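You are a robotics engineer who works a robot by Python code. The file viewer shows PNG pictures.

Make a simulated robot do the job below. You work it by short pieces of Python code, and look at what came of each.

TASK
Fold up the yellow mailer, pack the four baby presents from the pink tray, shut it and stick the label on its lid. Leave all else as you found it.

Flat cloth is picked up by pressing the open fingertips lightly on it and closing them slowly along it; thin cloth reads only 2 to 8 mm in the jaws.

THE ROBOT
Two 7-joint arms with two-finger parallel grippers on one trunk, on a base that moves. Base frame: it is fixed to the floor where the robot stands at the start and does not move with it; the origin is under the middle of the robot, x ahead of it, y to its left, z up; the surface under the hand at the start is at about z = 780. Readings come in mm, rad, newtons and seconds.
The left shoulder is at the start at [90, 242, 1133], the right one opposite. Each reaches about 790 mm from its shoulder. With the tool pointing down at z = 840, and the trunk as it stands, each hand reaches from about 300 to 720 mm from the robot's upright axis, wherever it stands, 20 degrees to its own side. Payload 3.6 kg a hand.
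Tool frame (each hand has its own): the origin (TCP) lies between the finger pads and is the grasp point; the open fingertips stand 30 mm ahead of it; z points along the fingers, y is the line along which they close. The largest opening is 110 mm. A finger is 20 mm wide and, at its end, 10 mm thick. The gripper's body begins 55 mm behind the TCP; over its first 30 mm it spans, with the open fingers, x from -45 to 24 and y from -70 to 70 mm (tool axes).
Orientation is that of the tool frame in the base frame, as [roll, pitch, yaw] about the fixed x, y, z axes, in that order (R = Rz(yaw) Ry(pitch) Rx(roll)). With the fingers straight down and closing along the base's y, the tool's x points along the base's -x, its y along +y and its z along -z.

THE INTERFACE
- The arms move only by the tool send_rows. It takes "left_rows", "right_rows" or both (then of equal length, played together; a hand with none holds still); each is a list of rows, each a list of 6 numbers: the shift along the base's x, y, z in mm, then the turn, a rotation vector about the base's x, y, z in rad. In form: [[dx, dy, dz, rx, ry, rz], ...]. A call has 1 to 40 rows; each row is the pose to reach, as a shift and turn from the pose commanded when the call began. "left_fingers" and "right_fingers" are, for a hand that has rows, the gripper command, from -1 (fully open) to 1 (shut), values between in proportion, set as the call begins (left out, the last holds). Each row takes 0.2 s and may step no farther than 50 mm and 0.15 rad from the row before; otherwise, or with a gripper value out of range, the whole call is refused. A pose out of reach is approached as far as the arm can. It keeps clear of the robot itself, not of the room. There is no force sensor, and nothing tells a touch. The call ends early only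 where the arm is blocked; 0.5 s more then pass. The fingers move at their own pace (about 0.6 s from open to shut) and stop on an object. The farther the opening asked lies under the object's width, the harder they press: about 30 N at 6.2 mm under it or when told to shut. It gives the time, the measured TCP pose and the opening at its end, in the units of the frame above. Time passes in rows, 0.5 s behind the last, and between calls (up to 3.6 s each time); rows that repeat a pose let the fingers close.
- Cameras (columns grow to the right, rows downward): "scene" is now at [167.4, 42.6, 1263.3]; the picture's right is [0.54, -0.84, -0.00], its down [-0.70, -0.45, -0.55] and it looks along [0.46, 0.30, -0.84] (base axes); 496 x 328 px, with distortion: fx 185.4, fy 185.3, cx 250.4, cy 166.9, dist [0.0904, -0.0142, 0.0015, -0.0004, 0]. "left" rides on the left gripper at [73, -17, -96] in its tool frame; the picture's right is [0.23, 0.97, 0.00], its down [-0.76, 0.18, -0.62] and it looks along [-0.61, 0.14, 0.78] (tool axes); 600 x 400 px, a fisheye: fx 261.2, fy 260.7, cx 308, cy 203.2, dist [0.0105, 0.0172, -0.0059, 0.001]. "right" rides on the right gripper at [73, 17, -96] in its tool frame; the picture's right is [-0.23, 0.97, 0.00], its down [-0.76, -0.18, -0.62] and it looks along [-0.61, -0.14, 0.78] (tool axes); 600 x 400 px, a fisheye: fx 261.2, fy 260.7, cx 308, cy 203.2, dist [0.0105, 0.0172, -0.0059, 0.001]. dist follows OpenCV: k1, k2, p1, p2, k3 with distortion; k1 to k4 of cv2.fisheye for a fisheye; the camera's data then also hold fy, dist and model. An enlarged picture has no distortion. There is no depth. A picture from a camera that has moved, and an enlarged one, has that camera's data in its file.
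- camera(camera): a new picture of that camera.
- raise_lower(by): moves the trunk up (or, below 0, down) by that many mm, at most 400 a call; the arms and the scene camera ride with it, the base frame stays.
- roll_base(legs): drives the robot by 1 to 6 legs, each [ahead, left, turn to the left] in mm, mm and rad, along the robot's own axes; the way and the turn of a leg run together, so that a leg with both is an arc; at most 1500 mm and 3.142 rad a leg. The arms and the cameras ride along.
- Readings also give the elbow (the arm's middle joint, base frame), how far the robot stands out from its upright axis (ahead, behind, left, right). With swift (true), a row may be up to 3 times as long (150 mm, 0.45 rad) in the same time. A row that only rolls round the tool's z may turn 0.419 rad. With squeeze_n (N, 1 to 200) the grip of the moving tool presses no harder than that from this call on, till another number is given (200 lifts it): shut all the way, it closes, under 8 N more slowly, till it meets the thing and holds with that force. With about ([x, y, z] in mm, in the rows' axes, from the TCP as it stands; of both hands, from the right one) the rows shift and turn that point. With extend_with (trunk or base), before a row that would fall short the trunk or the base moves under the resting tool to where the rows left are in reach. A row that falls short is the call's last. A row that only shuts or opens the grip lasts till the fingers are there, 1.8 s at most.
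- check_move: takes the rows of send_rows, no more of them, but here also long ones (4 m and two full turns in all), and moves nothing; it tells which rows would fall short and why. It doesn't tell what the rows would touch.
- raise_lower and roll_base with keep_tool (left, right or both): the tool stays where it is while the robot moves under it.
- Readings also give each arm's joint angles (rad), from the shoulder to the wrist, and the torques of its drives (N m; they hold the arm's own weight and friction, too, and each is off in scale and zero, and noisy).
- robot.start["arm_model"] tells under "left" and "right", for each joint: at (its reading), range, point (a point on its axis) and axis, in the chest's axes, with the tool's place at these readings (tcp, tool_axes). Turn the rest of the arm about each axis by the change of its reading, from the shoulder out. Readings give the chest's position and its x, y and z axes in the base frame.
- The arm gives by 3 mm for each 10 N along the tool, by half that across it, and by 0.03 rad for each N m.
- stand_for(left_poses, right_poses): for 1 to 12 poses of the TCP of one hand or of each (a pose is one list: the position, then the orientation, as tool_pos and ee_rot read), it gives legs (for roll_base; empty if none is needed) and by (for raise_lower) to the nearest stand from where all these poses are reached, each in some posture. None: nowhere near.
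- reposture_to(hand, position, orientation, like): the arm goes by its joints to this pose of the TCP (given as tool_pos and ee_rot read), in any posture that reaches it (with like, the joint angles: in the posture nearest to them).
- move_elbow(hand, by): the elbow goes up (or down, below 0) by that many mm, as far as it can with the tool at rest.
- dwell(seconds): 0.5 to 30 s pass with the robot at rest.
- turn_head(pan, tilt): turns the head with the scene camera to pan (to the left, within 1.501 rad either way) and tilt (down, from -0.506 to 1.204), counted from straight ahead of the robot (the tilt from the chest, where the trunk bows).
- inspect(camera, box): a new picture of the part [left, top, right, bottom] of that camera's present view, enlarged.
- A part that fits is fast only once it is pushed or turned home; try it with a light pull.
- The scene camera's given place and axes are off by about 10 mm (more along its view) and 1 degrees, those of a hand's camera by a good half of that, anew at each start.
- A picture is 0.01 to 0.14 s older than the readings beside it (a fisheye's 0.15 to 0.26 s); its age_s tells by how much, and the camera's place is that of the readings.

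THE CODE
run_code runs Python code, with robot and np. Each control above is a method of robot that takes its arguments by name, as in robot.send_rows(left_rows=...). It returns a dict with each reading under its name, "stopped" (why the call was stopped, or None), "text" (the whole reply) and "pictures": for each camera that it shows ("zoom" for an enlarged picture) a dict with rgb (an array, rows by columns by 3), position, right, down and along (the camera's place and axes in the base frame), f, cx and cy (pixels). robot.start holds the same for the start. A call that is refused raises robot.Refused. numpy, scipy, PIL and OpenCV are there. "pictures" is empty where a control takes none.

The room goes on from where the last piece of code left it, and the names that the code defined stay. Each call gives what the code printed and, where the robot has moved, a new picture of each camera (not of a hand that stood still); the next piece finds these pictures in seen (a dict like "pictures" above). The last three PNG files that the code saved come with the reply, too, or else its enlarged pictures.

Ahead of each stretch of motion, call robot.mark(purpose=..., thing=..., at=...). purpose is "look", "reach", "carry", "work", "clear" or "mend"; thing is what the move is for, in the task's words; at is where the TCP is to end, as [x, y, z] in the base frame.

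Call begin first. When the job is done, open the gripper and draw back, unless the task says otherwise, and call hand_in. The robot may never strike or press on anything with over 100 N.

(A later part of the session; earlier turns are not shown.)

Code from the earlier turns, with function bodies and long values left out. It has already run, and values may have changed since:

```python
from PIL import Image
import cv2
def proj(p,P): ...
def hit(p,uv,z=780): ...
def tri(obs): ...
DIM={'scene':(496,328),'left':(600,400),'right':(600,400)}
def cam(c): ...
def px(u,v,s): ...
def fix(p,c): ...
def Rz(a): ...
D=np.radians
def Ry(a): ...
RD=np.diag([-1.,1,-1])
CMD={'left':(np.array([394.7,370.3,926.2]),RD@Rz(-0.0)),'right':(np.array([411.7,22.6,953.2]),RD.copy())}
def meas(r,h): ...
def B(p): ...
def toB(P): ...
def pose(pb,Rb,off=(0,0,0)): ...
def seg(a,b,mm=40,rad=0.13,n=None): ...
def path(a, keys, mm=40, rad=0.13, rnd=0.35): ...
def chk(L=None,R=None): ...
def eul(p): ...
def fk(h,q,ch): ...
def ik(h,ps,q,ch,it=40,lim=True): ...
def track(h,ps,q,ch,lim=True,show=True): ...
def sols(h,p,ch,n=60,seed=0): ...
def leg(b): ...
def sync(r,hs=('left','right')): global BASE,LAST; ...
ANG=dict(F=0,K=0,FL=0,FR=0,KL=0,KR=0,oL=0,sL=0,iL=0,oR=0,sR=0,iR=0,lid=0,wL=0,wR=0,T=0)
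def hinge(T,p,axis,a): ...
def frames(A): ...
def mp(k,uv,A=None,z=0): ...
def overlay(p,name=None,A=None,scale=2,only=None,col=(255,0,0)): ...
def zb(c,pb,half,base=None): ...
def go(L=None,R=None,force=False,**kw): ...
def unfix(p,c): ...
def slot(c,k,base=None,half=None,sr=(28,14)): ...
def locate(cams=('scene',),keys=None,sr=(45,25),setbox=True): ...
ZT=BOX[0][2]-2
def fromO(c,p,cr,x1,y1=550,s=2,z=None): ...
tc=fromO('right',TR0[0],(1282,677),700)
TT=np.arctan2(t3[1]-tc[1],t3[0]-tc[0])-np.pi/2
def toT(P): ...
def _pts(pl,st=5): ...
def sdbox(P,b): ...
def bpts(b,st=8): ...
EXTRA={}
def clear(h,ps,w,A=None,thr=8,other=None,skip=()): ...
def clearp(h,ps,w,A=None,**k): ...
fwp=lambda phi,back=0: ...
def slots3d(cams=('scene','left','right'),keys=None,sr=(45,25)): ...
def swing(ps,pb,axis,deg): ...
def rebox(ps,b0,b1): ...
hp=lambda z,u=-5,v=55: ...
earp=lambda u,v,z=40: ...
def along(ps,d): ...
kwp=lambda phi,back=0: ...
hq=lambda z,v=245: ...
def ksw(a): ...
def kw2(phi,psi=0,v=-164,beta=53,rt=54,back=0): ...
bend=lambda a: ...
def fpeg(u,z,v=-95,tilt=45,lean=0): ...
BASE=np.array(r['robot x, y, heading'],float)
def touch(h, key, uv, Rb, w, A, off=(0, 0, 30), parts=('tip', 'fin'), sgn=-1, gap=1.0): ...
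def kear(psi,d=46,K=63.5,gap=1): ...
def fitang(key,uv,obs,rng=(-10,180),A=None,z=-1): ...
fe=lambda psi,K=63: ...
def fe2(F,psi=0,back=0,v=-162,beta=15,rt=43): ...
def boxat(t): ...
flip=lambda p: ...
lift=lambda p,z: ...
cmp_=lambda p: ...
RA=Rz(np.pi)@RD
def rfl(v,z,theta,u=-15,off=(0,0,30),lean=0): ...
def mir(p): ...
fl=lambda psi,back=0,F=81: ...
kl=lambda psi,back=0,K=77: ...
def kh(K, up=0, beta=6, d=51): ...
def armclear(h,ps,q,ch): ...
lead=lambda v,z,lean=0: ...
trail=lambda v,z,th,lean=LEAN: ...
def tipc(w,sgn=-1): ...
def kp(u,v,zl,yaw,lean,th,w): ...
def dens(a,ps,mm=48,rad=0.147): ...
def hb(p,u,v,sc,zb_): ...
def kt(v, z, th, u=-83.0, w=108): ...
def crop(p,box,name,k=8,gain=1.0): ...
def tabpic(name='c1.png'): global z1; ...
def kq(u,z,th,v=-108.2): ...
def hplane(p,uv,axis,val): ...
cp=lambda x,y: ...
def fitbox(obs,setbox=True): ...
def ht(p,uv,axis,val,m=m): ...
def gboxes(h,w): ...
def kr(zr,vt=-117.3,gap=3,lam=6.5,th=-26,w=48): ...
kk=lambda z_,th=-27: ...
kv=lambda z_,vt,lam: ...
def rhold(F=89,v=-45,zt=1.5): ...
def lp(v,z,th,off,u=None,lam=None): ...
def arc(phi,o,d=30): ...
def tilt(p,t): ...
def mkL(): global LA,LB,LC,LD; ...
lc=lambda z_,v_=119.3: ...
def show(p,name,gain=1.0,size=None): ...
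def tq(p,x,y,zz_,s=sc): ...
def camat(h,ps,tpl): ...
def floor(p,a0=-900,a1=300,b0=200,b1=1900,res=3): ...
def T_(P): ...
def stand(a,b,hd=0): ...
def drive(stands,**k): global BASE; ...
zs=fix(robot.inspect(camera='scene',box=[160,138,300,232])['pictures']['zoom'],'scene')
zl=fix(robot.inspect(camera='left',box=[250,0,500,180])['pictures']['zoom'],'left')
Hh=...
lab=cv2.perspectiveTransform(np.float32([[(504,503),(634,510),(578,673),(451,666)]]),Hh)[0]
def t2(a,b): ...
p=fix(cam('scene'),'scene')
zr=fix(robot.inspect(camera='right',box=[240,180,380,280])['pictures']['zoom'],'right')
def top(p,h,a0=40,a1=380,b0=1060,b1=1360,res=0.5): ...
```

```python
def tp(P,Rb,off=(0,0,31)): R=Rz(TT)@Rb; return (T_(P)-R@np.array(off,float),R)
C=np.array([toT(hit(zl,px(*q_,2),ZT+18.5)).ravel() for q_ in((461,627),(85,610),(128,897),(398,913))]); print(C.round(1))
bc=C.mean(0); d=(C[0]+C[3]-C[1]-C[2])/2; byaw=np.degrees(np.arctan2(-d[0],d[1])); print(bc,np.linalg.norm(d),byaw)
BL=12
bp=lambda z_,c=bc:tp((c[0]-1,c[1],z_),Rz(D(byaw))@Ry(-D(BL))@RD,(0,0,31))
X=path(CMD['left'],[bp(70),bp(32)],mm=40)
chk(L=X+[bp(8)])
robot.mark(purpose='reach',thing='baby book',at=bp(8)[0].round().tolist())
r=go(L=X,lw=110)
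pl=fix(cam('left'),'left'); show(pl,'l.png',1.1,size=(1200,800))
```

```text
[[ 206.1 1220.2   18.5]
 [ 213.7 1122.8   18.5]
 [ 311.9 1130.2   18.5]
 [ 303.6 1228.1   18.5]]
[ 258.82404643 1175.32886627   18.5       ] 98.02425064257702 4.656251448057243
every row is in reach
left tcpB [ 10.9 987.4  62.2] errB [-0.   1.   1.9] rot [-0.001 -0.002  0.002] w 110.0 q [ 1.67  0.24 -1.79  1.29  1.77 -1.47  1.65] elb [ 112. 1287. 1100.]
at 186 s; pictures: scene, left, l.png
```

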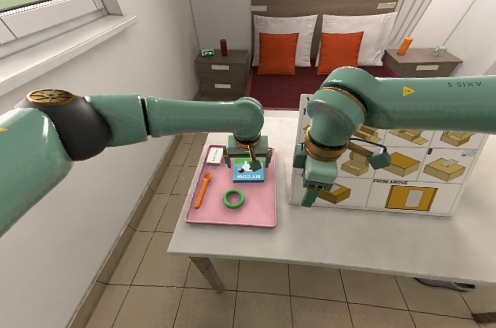

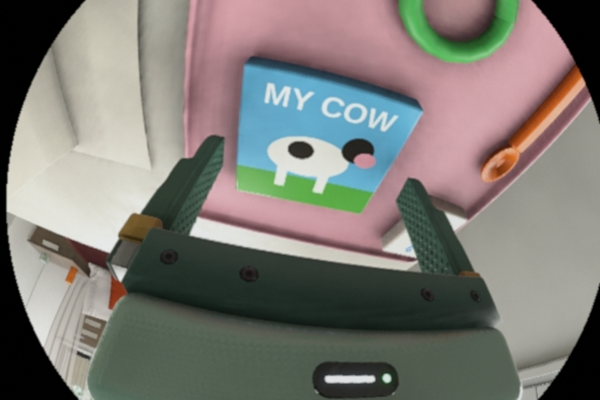

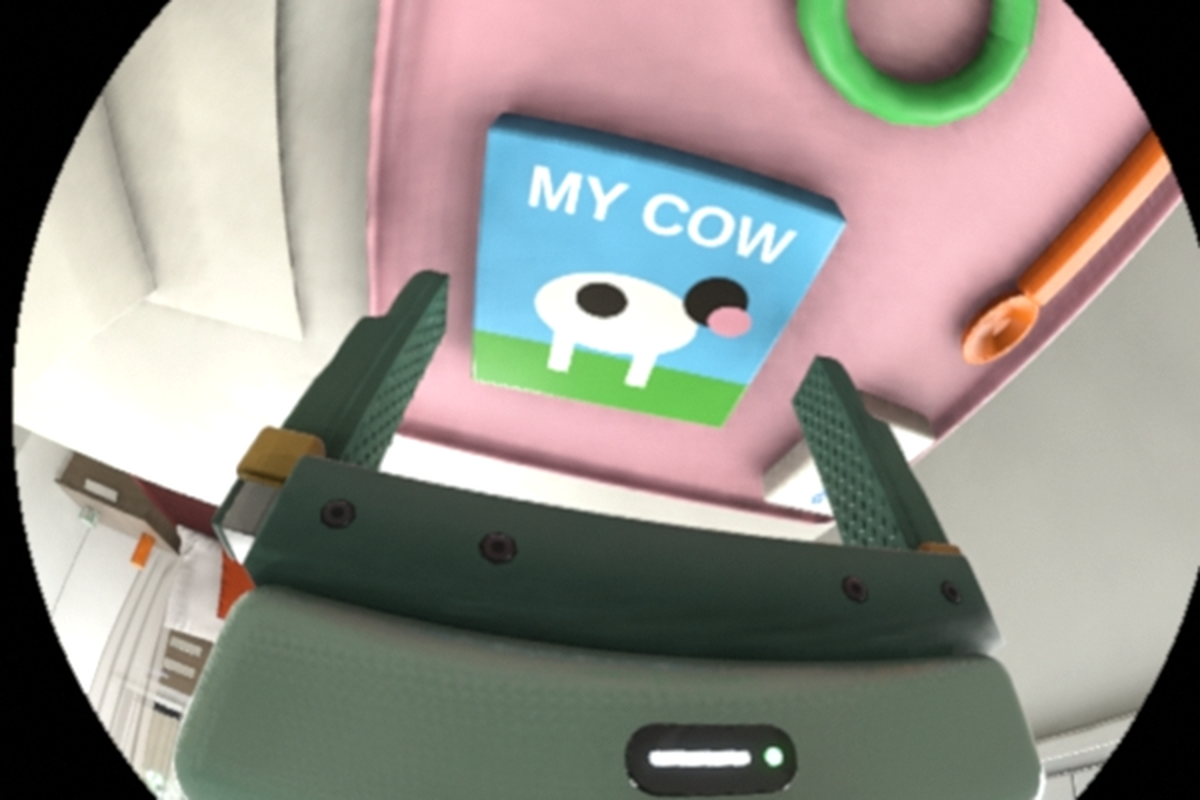

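```python
old={'FL':(461,627),'FR':(85,610),'BR':(128,897),'BL':(398,913)}; new={'FL':(846,221),'FR':(488,131),'BR':(473,378),'BL':(722,427)}
C2=[]
for k in old:
    o=tri([(zl,px(*old[k],2)),(pl,px(*new[k],2))]); c=toT(hit(pl,px(*new[k],2),ZT+18.5)).ravel(); C2.append(c); print(k,toT(o[0]).round(1),np.round(o[1],1),c.round(1))
print(np.mean(C2,0))
# card in the present frame
p=fix(cam('scene'),'scene'); bl=toT(hit(p,px(752,531,2.6),ZT)).ravel(); br=toT(hit(p,px(1180,562,2.6),ZT)).ravel(); print(bl,br)
cT=toT(EXTRA['card']); print(cT.min(0),cT.max(0),EXTRA.keys())
```

```text
FL [ 205.9 1220.2   17.9] [0.4 0.4] [ 205.3 1219.6   18.5]
FR [ 222.5 1118.8    1.5] [0.3 0.3] [ 214.5 1121.9   18.5]
BR [ 315.7 1129.6   14.5] [0.3 0.3] [ 310.7 1130.4   18.5]
BL [ 302.8 1228.1   18.9] [0.3 0.3] [ 302.8 1228.3   18.5]
[ 258.32156491 1175.06296367   18.5       ]
[ 143.67650451 1045.49677042   -0.        ] [148.18097569 614.87594415   0.        ]
[143.8332928  627.73863264   0.        ] [ 334.3054687  1052.42548053  261.92675872] dict_keys(['card', 'disp'])
at 186 s; pictures: none, as the robot has not moved
```

```python
bc=(bc+np.mean(C2,0))/2-[0,0.7,0]
r=go(L=[bp(18,bc),bp(7.5,bc)],quiet=True)
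robot.mark(purpose='carry',thing='baby book',at=B((20,44,40)).round().tolist())
r=go(L=[CMD['left']],lw=0); print(toT(meas(r,'left')[0]))
LT=tp((140,1420,135),Ry(-D(BL))@RD)
RK=Rz(D(-88))@RA
ringc=(144.5,1210)
rp=lambda z_:tp((ringc[0]-2,ringc[1]-1.5,z_),RK)
XL=path(CMD['left'],[lift(CMD['left'],90),LT],mm=38)
XR=path(CMD['right'],[rp(110),rp(40)],mm=38); XR=[CMD['right']]*5+XR
print(len(XL),len(XR))
for i in range(max(len(XL),len(XR))):
    a_,b_=XL[min(i,len(XL)-1)],XR[min(i,len(XR)-1)]; print(i,toT(a_[0]).round(),toT(b_[0]).round(),[o for o in clear('right',b_,84,thr=25,other=(a_,98)) if o[0] in('card','hand')])
r=chk(L=XL,R=XR+[rp(6)])
```

```text
left tcpB [  9.9 985.6  37.6] errB [-0.9  0.1  1.8] rot [-0.001 -0.002  0.002] w 99.3 q [ 1.62  0.22 -1.8   1.25  1.72 -1.43  1.63] elb [ 115. 1281. 1087.]
[ 250.26731337 1174.16220945   39.64060609]
10 12
0 [ 251. 1174.   73.] [ 109. 1029.  157.] [('hand', 'wrist', 53.2)]
1 [ 250. 1175.  109.] [ 109. 1029.  157.] [('hand', 'sens', 46.9)]
2 [ 240. 1198.  131.] [ 109. 1029.  157.] [('hand', 'sens', 68.7)]
3 [ 225. 1230.  136.] [ 109. 1029.  157.] []
4 [ 209. 1261.  141.] [ 109. 1029.  157.] []
5 [ 194. 1293.  146.] [ 116. 1063.  154.] []
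6 [ 179. 1325.  151.] [ 122. 1097.  151.] []
7 [ 164. 1357.  156.] [ 128. 1132.  148.] []
8 [ 149. 1388.  160.] [ 135. 1166.  145.] []
9 [ 134. 1420.  165.] [ 141. 1199.  138.] []
10 [ 134. 1420.  165.] [ 143. 1209.  106.] []
11 [ 134. 1420.  165.] [ 143. 1209.   71.] []
every row is in reach
at 187 s; pictures: scene, left
```

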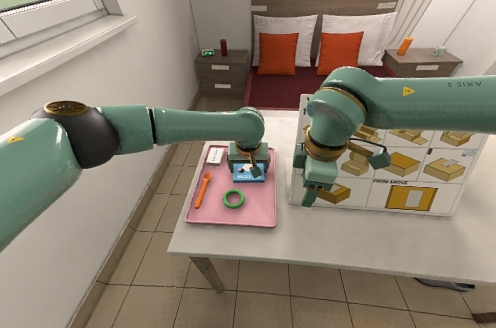

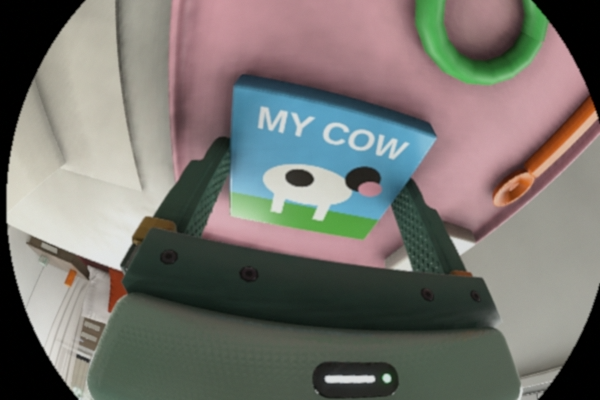

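```python
robot.mark(purpose='reach',thing='teething ring',at=rp(6)[0].round().tolist())
r=go(L=XL,R=XR,rw=86)
print(toT(r['left_elbow']).round(),r['stands out'])
pr=fix(cam('right'),'right'); Image.fromarray(top(pr,10,a0=80,a1=210,b0=1145,b1=1275,res=0.2)).save('t.png')
```

```text
left tcpB [-132.9 1219.7  165.2] errB [-2.   1.3  1.9] rot [ 0.004 -0.003  0.004] w 99.3 q [ 1.91  1.15 -1.76  2.09  1.91 -1.64  1.47] elb [ -85. 1482. 1154.]
right tcpB [-101.1 1006.5   69.4] errB [-0.3 -2.5  0.4] rot [ 0.004  0.001 -0.004] w 85.7 q [ 1.65 -0.11 -1.75  1.21 -2.11  1.64  2.37] elb [ 203.  831. 1098.]
[ -98. 1638.  375.] [546.0, 326.0, 584.0, 301.0]
at 190 s; pictures: scene, right, left, t.png
```

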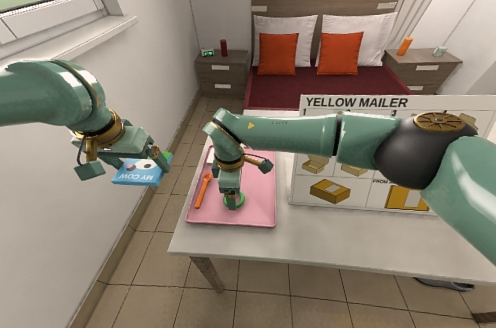

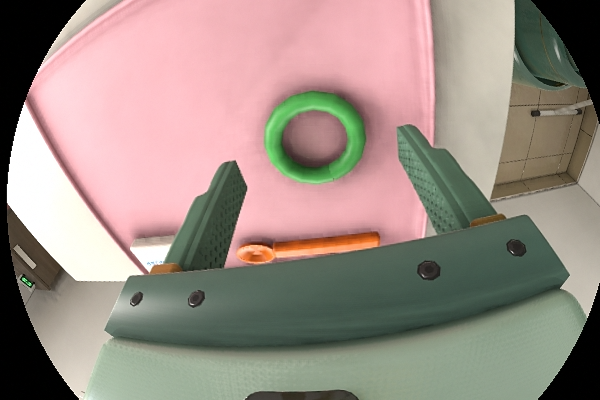

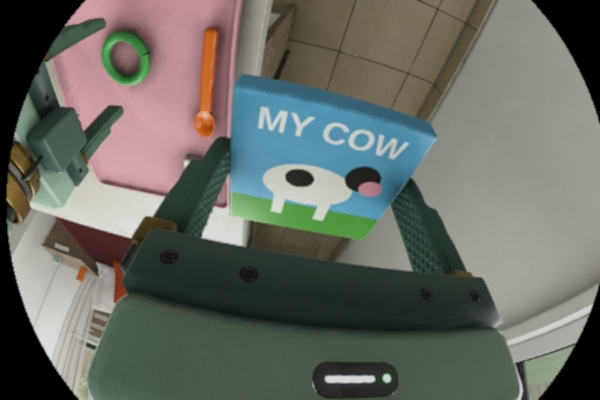

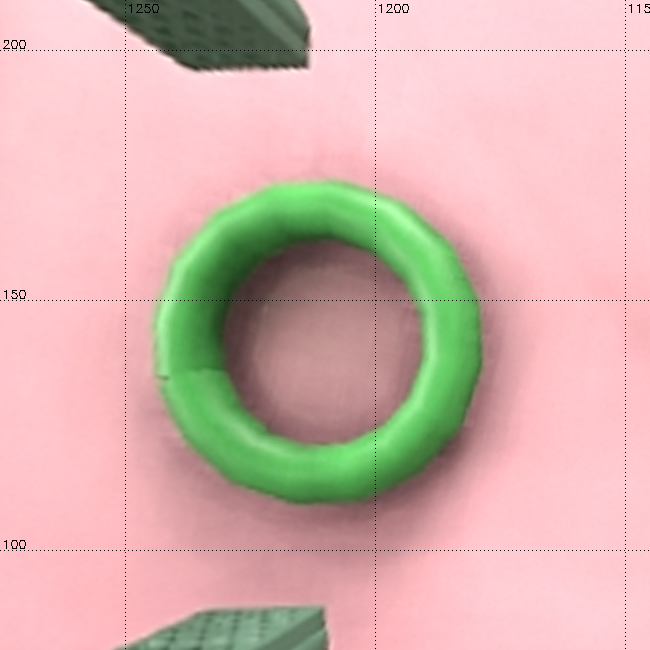

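```python
rp=lambda z_:tp((142,1213,z_),RK)
r=go(R=[rp(20),rp(5.5)],quiet=True); print(toT(meas(r,'right')[0]))
robot.mark(purpose='carry',thing='teething ring and baby book',at=B((20,-55,40)).round().tolist())
r=go(R=[CMD['right']],rw=0)
RT=tp((112,1040,125),RK); LT2=tp((140,1290,135),Ry(-D(BL))@RD)
XR=path(CMD['right'],[rp(100),RT],mm=40); XL=[CMD['left']]*3+seg(CMD['left'],LT2,n=len(XR)-3)
r=go(L=XL,R=XR)
```

```text
[ 142.07104003 1211.27698326   37.04060609]
right tcpB [-101.2 1012.1   33.9] errB [ 0.5 -1.2 -0.6] rot [ 0.002  0.003 -0.004] w 64.0 q [ 1.58 -0.15 -1.78  1.13 -2.13  1.59  2.36] elb [ 196.  838. 1077.]
left tcpB [-119.9 1088.3  163.6] errB [-2.  -0.8  0.3] rot [ 0.004 -0.003  0.004] w 99.3 q [ 1.92  0.77 -1.79  2.08  1.9  -1.64  1.84] elb [  19. 1419. 1175.]
right tcpB [-113.1  835.5  152.9] errB [ 1.1 -2.7 -1.1] rot [ 0.002  0.003 -0.004] w 64.0 q [ 1.84  0.46 -1.71  1.86 -2.07  1.74  2.37] elb [ 230.  654. 1161.]
at 195 s; pictures: scene, right, left
```

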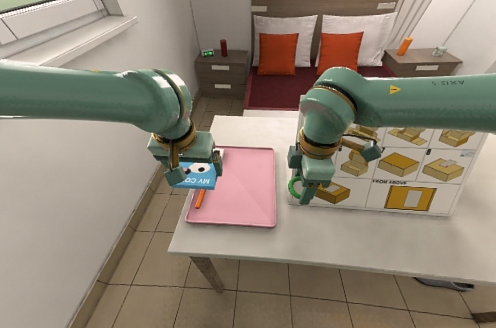

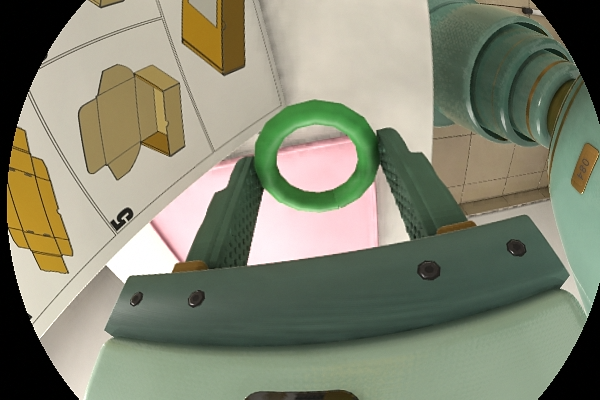

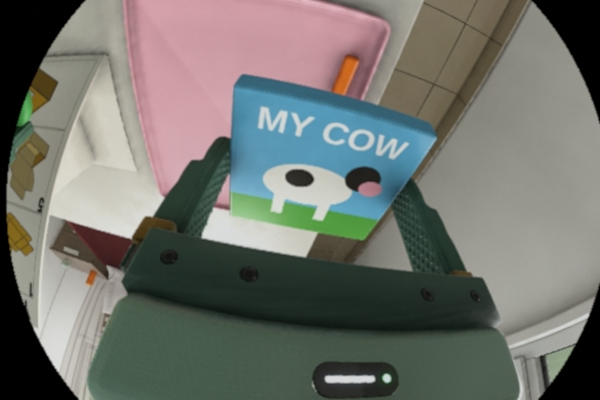

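```python
robot.mark(purpose='carry',thing='teething ring and baby book',at=B((20,-55,160)).round().tolist())
r=drive([stand(-395,275,0)])
for h in('left','right'): print(h,toT(CMD[h][0]).round(),toB(CMD[h][0]).round())
ANG.update(F=84,K=83)
p=fix(cam('scene'),'scene'); overlay(p,'s.png',scale=2.6); overlay(fix(cam('right'),'right'),'r.png',scale=1.5)
```

```text
legs [[-40.59, -849.79, 0.01]] None base T [-392.  277.] 0.3
left [ 83. 451. 166.] [-84. 249. 164.]
right [ 68. 199. 157.] [-73.  -3. 155.]
at 200 s; pictures: scene, right, left, s.png, r.png
```

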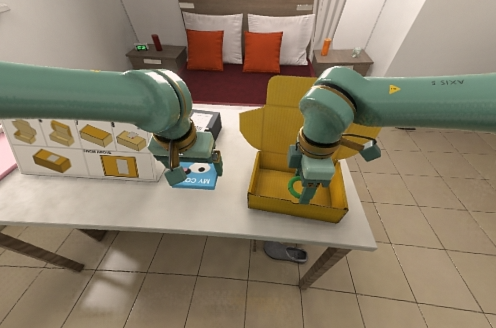

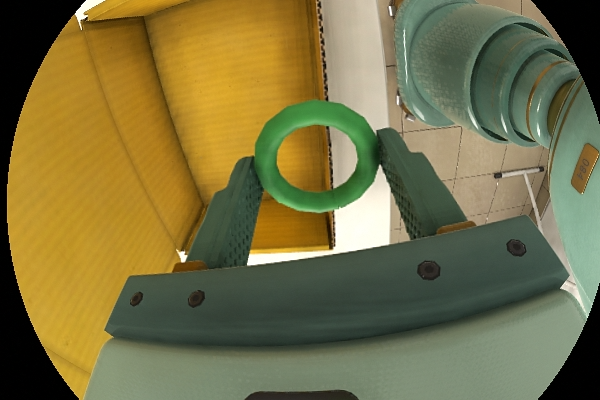

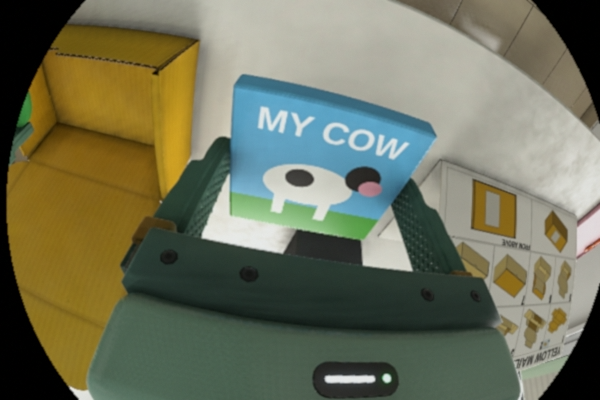

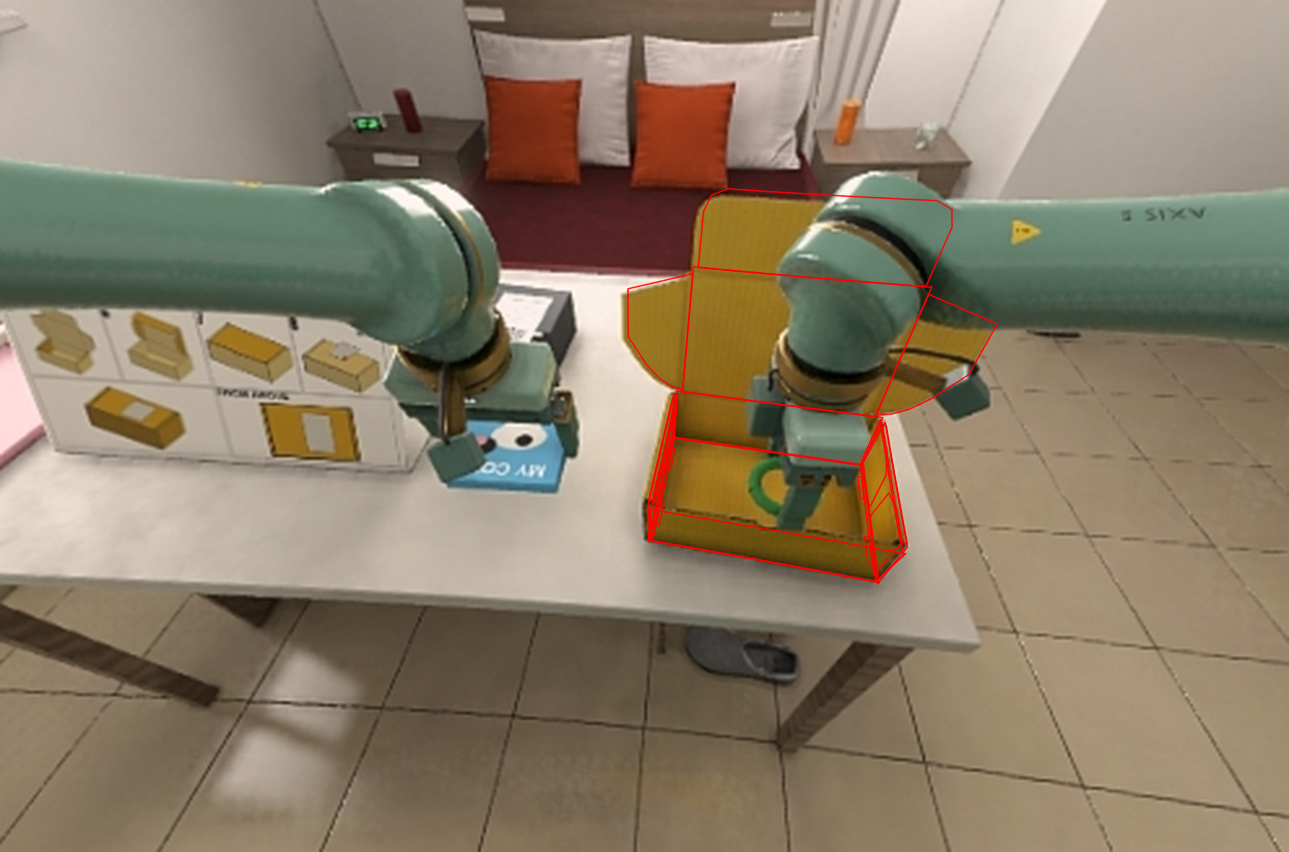

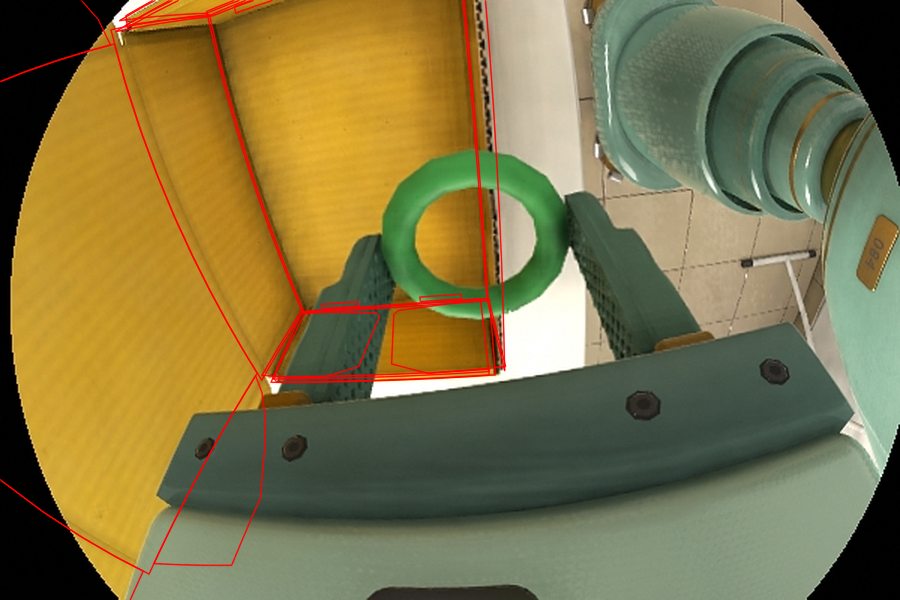

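```python
z=zb('scene',(-10,0,30),62); overlay(z,'z.png',scale=2.5)
```

```text
at 200 s; pictures: z.png
```

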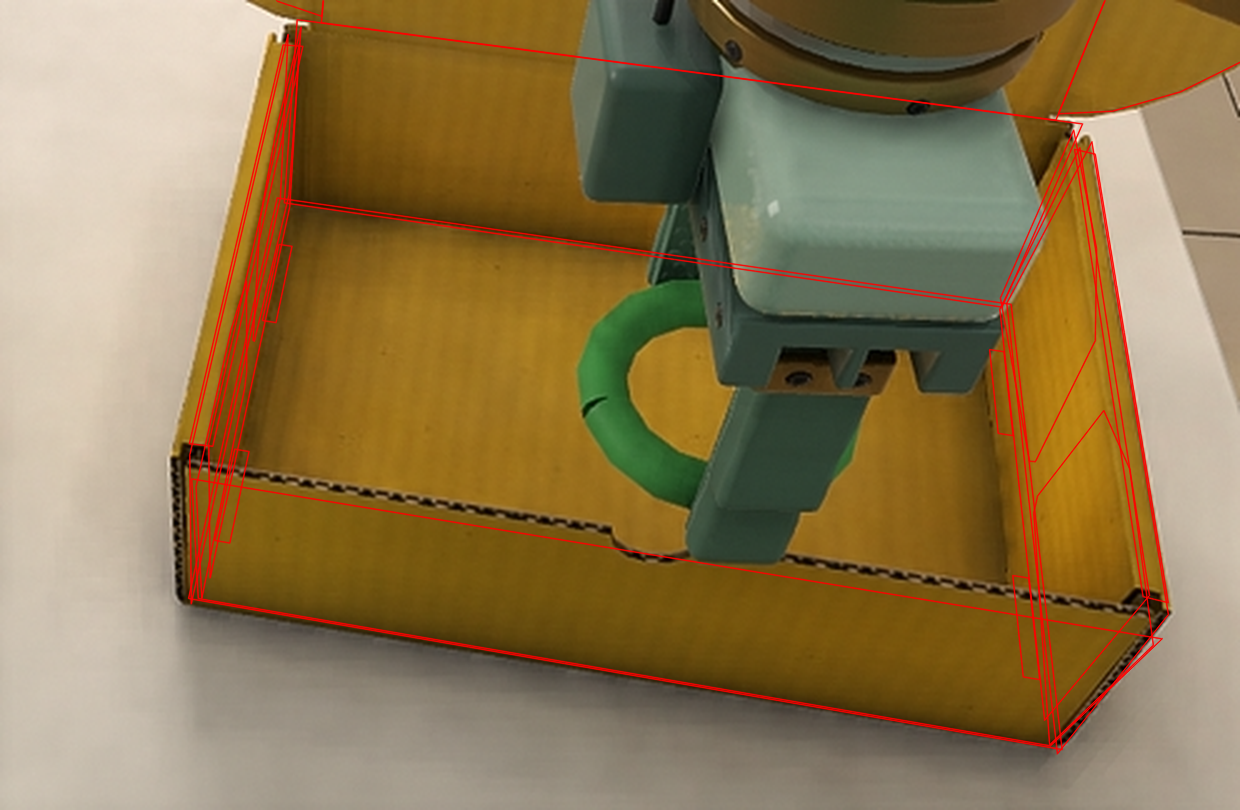

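```python
fitbox([(z,181,602,2.5,(-80,124,-1)),(z,1058,748,2.5,(-80,-124,-1)),(z,270,37,2.5,(80,124.5,79)),(z,1092,140,2.5,(80,-124.5,79))])
ANG.update(F=89,K=87,lid=-3)
RKb=Rz(D(-90))@RA
rq=lambda z_,u=8,v=-55:cmp_(pose((u,v,z_),RKb,(0,0,31)))
XR=path(CMD['right'],[rq(110),rq(2.2)],mm=36)
clearp('right',XR,[64]*(len(XR)-1)+[80],thr=14,other=(CMD['left'],99))
bq=lambda z_,u=14,v=42:pose((u,v,z_),Ry(-D(BL))@RD,(0,0,31))
RT=tp((100,30,135),RK)
XR2=path(XR[-1],[rq(105),RT],mm=40)
XL=[CMD['left']]*3+path(CMD['left'],[bq(110),bq(45)],mm=40)
for i in range(max(len(XL),len(XR2))):
    a_,b_=XL[min(i,len(XL)-1)],XR2[min(i,len(XR2)-1)]; print(i,toB(a_[0]).round(),toB(b_[0]).round(),clear('right',b_,80,thr=12,other=(a_,99)),clear('left',a_,99,thr=12))
print(clear('left',bq(6),108,thr=14))
r=chk(R=XR+XR2,L=[CMD['left']]*len(XR)+XL+[bq(6)])
```

```text
centre [463.8 127.6] deg 7.45 res [[-1.7, 0.0], [-1.0, -0.5], [1.7, 0.3], [1.0, 0.1]]
5 [('floor', 'tip+', 1.2), ('table', 'tip+', 3.2)]
0 [-81. 248. 164.] [  6. -57.  68.] [] []
1 [-81. 248. 164.] [  6. -57. 103.] [] []
2 [-81. 248. 164.] [  2. -71. 134.] [] []
3 [-67. 216. 160.] [  -7. -103.  147.] [] []
4 [-53. 183. 156.] [ -17. -136.  155.] [] []
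5 [-39. 151. 153.] [ -26. -170.  164.] [] []
6 [-25. 119. 149.] [ -26. -170.  164.] [] []
7 [-12.  86. 145.] [ -26. -170.  164.] [] []
8 [  2.  54. 140.] [ -26. -170.  164.] [] []
9 [  8.  42. 111.] [ -26. -170.  164.] [] []
10 [ 8. 42. 75.] [ -26. -170.  164.] [] [('sL', 'fin+', 9.2), ('iL', 'fin+', 9.2)]
[('floor', 'tip-', 4.2), ('FL', 'fin+', 8.0), ('KL', 'fin+', 8.0), ('oL', 'car+', 7.0), ('sL', 'car+', 0.7), ('iL', 'car+', 0.7), ('table', 'tip+', 5.9)]
every row is in reach
at 200 s; pictures: scene
```

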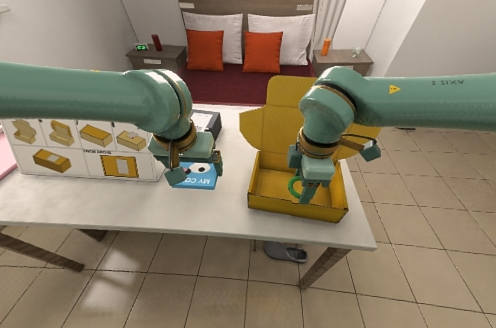

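```python
rq=lambda z_,u=14,v=-58:cmp_(pose((u,v,z_),RKb,(0,0,31)))
bq=lambda z_,u=21,v=35:pose((u,v,z_),Ry(-D(BL))@RD,(0,0,31))
XR=path(CMD['right'],[rq(110),rq(14)],mm=38)+[rq(2.5)]
robot.mark(purpose='carry',thing='teething ring',at=XR[-1][0].round().tolist())
r=go(R=XR)
robot.mark(purpose='clear',thing='teething ring',at=RT[0].round().tolist())
r=go(R=[CMD['right']],rw=75,quiet=True)
XR2=path(CMD['right'],[rq(105),RT],mm=40)
XL=[CMD['left']]*3+path(CMD['left'],[bq(112),bq(40)],mm=40)
robot.mark(purpose='carry',thing='baby book',at=bq(5)[0].round().tolist())
r=go(L=XL,R=XR2)
overlay(fix(cam('left'),'left'),'l.png',scale=1.5); z=zb('scene',(-10,0,30),62); overlay(z,'z.png',scale=2)
```

```text
right tcpB [ 11.5 -59.5  31.4] errB [-0.2 -0.  -1.1] rot [ 0.    -0.005  0.004] w 64.0 q [ 1.6   0.49 -1.78  1.48 -2.14  1.52  2.24] elb [ 364. -180. 1090.]
left tcpB [15.3 35.4 72.4] errB [0.7 0.4 2.1] rot [ 0.003 -0.003  0.007] w 99.3 q [ 1.66  0.   -1.77  1.25  1.78 -1.51  1.67] elb [ 266.  386. 1104.]
right tcpB [ -26.2 -167.5  161.9] errB [-0.4  2.  -2.1] rot [-0.002  0.    -0.002] w 74.8 q [ 1.93  0.88 -1.8   1.87 -2.03  1.74  1.97] elb [ 323. -294. 1170.]
at 206 s; pictures: scene, right, left, l.png, z.png
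```

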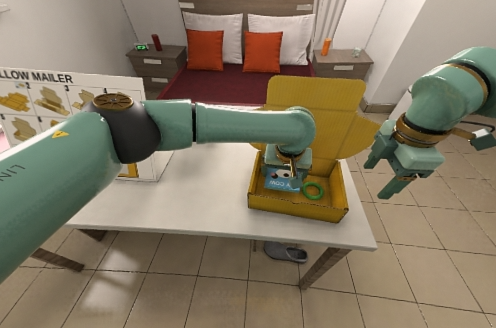

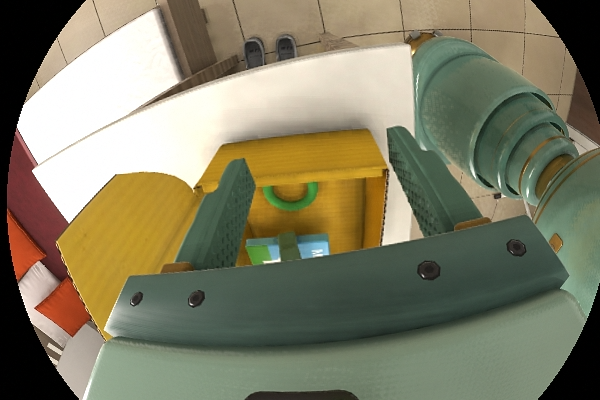

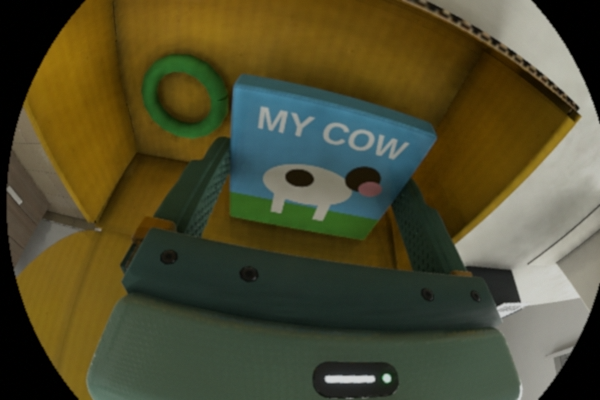

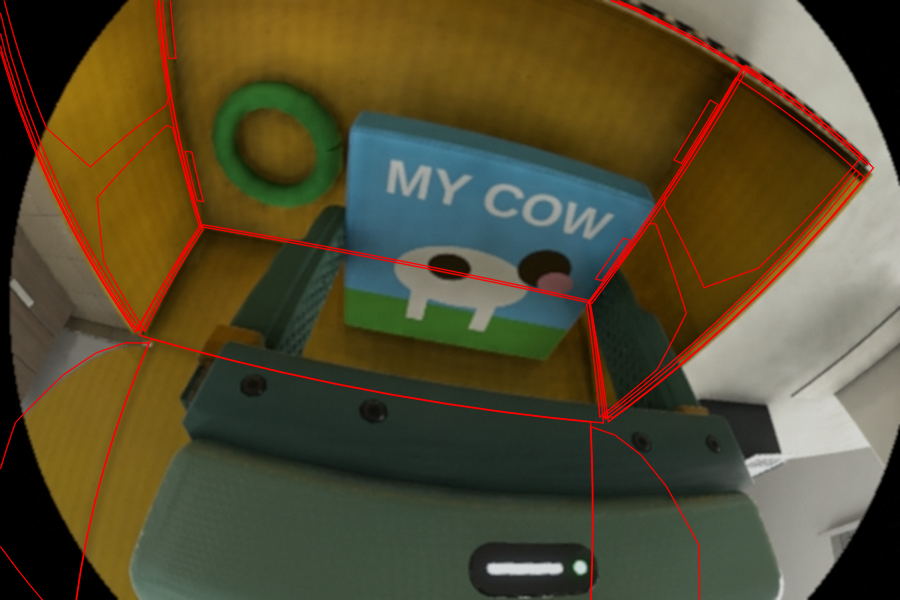

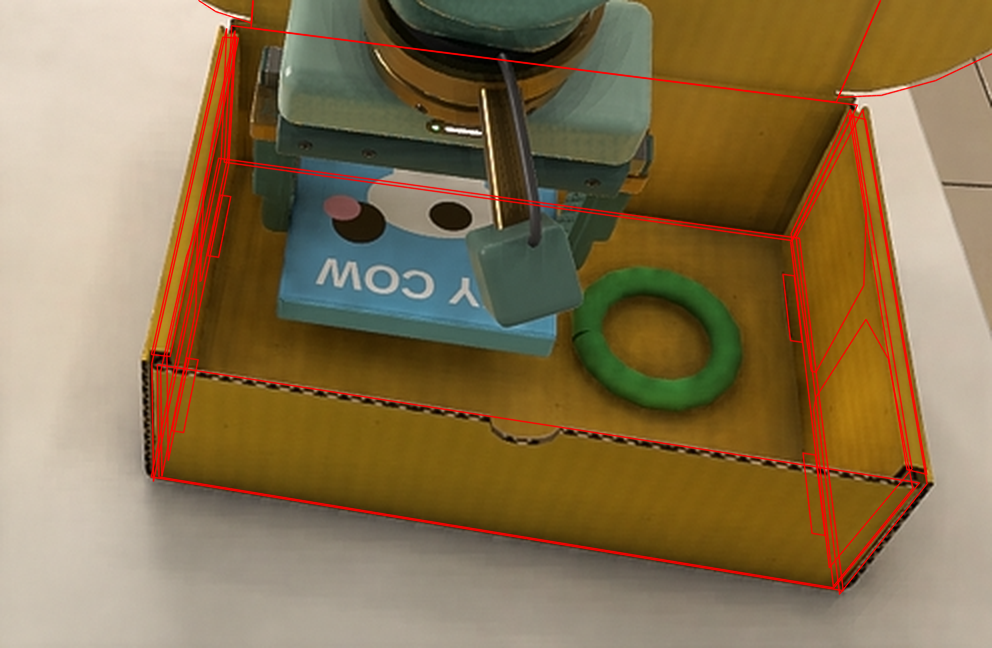

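```python
bq=lambda z_,u=21,v=38:pose((u,v,z_),Ry(-D(BL))@RD,(0,0,31))
r=go(L=[bq(20),bq(9),bq(4)])
r=go(L=[CMD['left']],lw=106,quiet=True)
bT=toT([BASE[0],BASE[1],0])
LT=tp((bT[0]+500,bT[1]+95,135),Ry(-D(14))@RD); RS=Ry(-D(12))@RA; RT=tp((bT[0]+460,bT[1]-150,135),RS)
XL=path(CMD['left'],[bq(112),LT],mm=42); XR=seg(CMD['right'],RT,rad=0.145)
print(len(XL),len(XR))
XL=dens(CMD['left'],XL); XR=[CMD['right']]*0+XR
for i in range(max(len(XL),len(XR))):
    a_,b_=XL[min(i,len(XL)-1)],XR[min(i,len(XR)-1)]; o=clear('right',b_,40,thr=20,other=(a_,106))
    if o: print(i,o)
robot.mark(purpose='clear',thing='baby book',at=LT[0].round().tolist())
r=go(L=XL,R=XR,rw=26)
z=zb('scene',(-10,0,30),62); overlay(z,'z.png',scale=2)
```

```text
left tcpB [14.7 39.5 34.2] errB [ 0.2  1.5 -0.1] rot [ 0.003 -0.001 -0.003] w 99.3 q [ 1.59 -0.01 -1.79  1.2   1.7  -1.45  1.62] elb [ 262.  383. 1078.]
6 11
left tcpB [-54.3 171.5 162.5] errB [ 2.4  1.  -0.5] rot [-0.002  0.     0.006] w 106.1 q [ 1.9   0.51 -1.77  1.92  1.89 -1.64  1.94] elb [ 207.  533. 1177.]
right tcpB [-73.7 -75.7 162.6] errB [-0.3  1.3 -0.7] rot [ 0.001 -0.003  0.001] w 26.1 q [ 2.04  0.7  -1.93  2.15 -2.14  1.52  1.01] elb [ 346. -247. 1202.]
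at 210 s; pictures: scene, right, left, z.png
```

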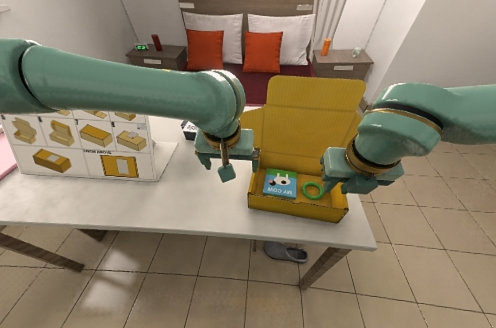

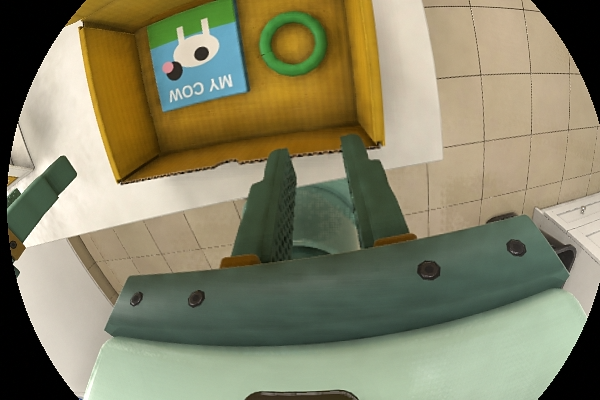

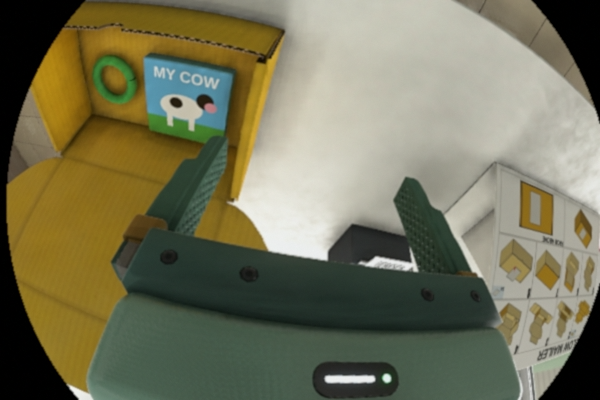

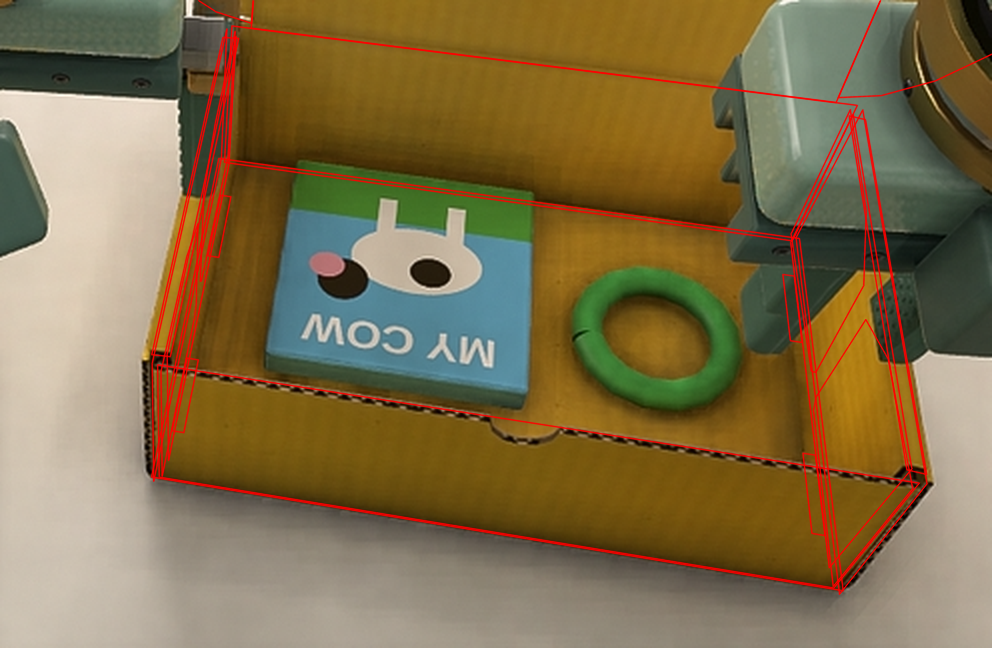

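```python
robot.mark(purpose='reach',thing='baby soap and spoon',at=T_((300,1297,60)).round().tolist())
r=drive([stand(-352,1215,0)])
for h in('left','right'): print(h,toT(CMD[h][0]).round(),toT(r[h+'_elbow']).round())
pl=fix(cam('left'),'left'); p=fix(cam('scene'),'scene')
def zt(c,P,half):
    b=fix(cam(c),c); u,v=proj(b,T_(P))[0]; W_,H_=DIM[c]; hv=half*(0.66 if c=='scene' else 1)
    return fix(robot.inspect(camera=c,box=[int(max(0,u-half)),int(max(0,v-hv)),int(min(W_,u+half)),int(min(H_,v+hv))])['pictures']['zoom'],c)
zl=zt('left',(290,1297,20),70); show(zl,'zl.png',size=(1200,1200))
Image.fromarray(np.hstack([top(pl,12,b0=1200,b1=1360,a0=80,a1=390,res=0.4),top(zl,24,b0=1200,b1=1360,a0=80,a1=390,res=0.4)])).save('t.png')
```

```text
legs [[42.86, 938.39, -0.01]] None base T [-335. 1227.] -1.8
left [ 163. 1306.  165.] [  46. 1584.  394.]
right [ 111. 1063.  166.] [-15. 796. 422.]
Traceback (most recent call last):
  File "code154", line 10, in <module>
    Image.fromarray(np.hstack([top(pl,12,b0=1200,b1=1360,a0=80,a1=390,res=0.4),top(zl,24,b0=1200,b1=1360,a0=80,a1=390,res=0.4)])).save('t.png')
                               ~~~^^^^^^^^^^^^^^^^^^^^^^^^^^^^^^^^^^^^^^^^^^^^
  File "code143", line 10, in top
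    for t in range(50*int(np.ceil(b0/50)),b1,50): x=int((b1-t)/res); im[::4,x]=0; cv2.putText(im,str(t),(x+2,12),0,0.4,(0,0,0),1)
                                                                     ~~^^^^^^^
IndexError: index 400 is out of bounds for axis 1 with size 400
at 215 s; pictures: scene, right, left, zl.png
```

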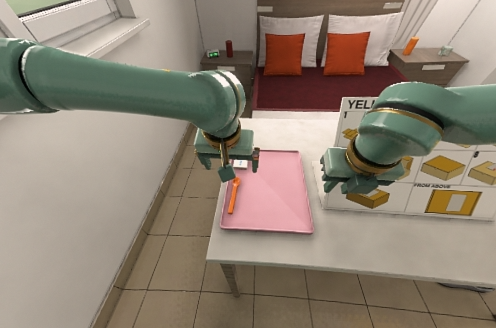

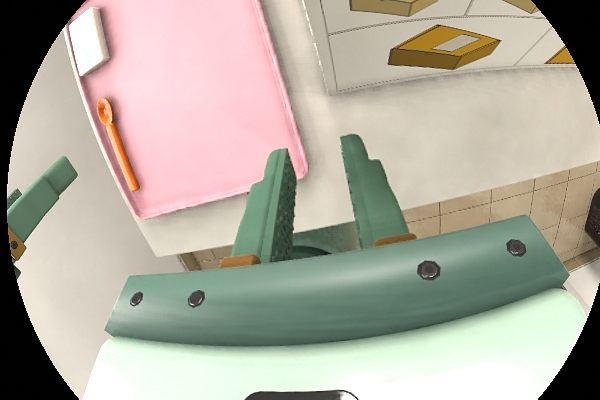

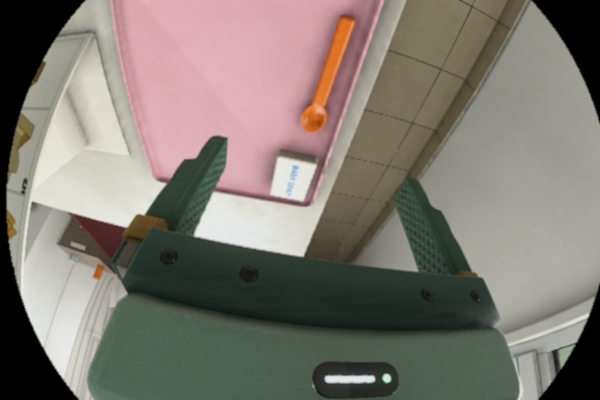

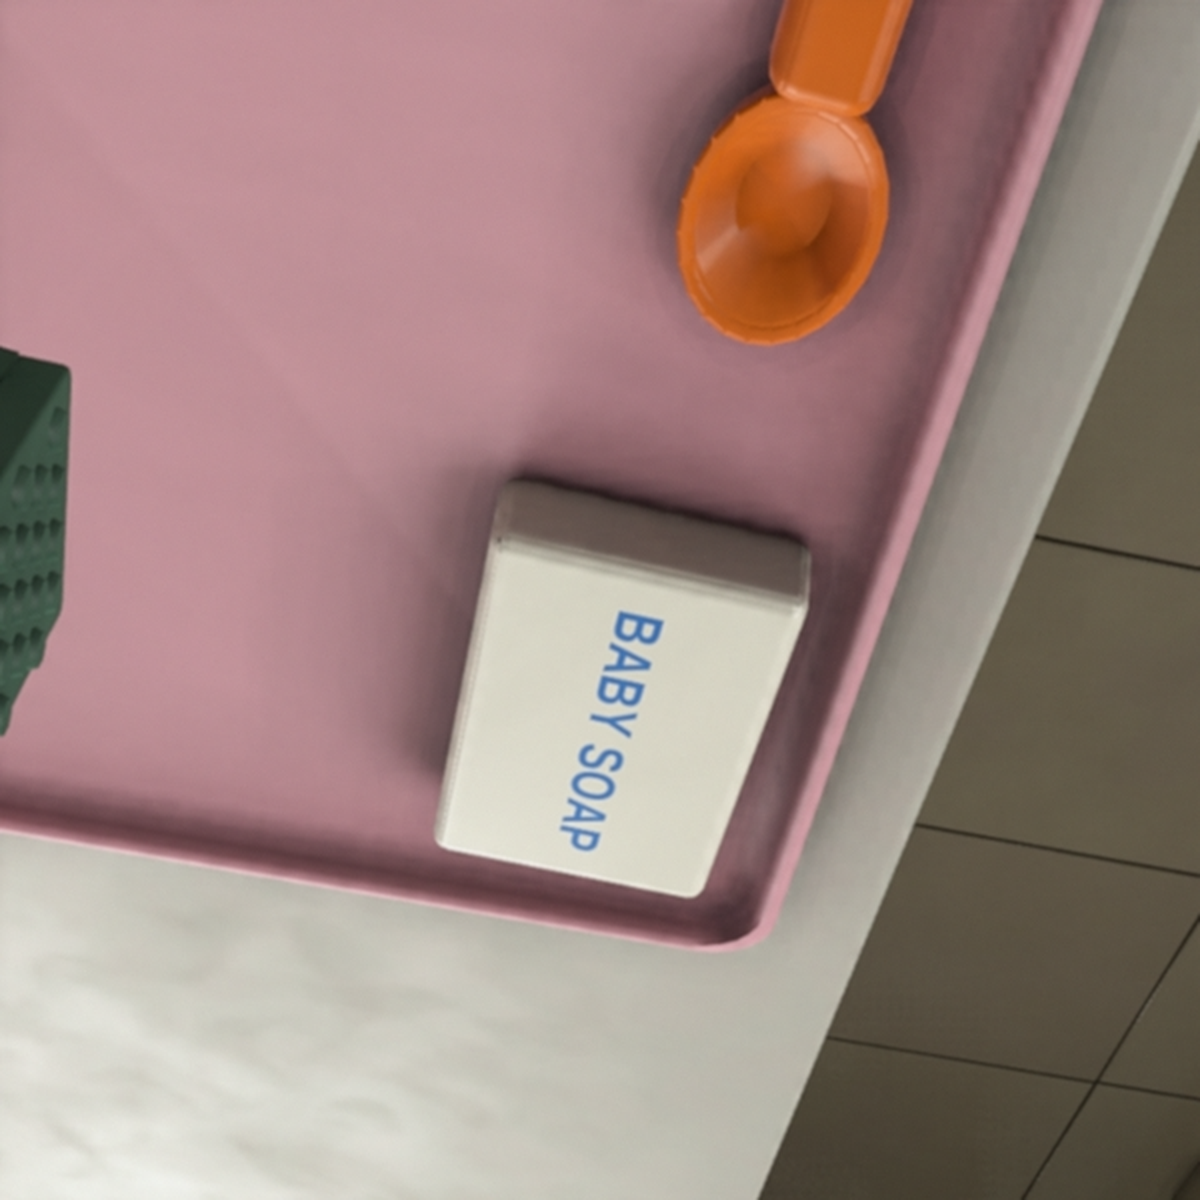

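```python
zr=zt('right',(240,1300,15),45); show(zr,'zr.png',0.85,size=(1200,1200))
Image.fromarray(np.hstack([top(pl,12,b0=1201,b1=1360,a0=81,a1=390,res=0.4),top(zl,24,b0=1201,b1=1360,a0=81,a1=390,res=0.4),top(zr,12,b0=1201,b1=1360,a0=81,a1=390,res=0.4)])).save('t.png')
```

```text
at 215 s; pictures: zr.png, t.png
```

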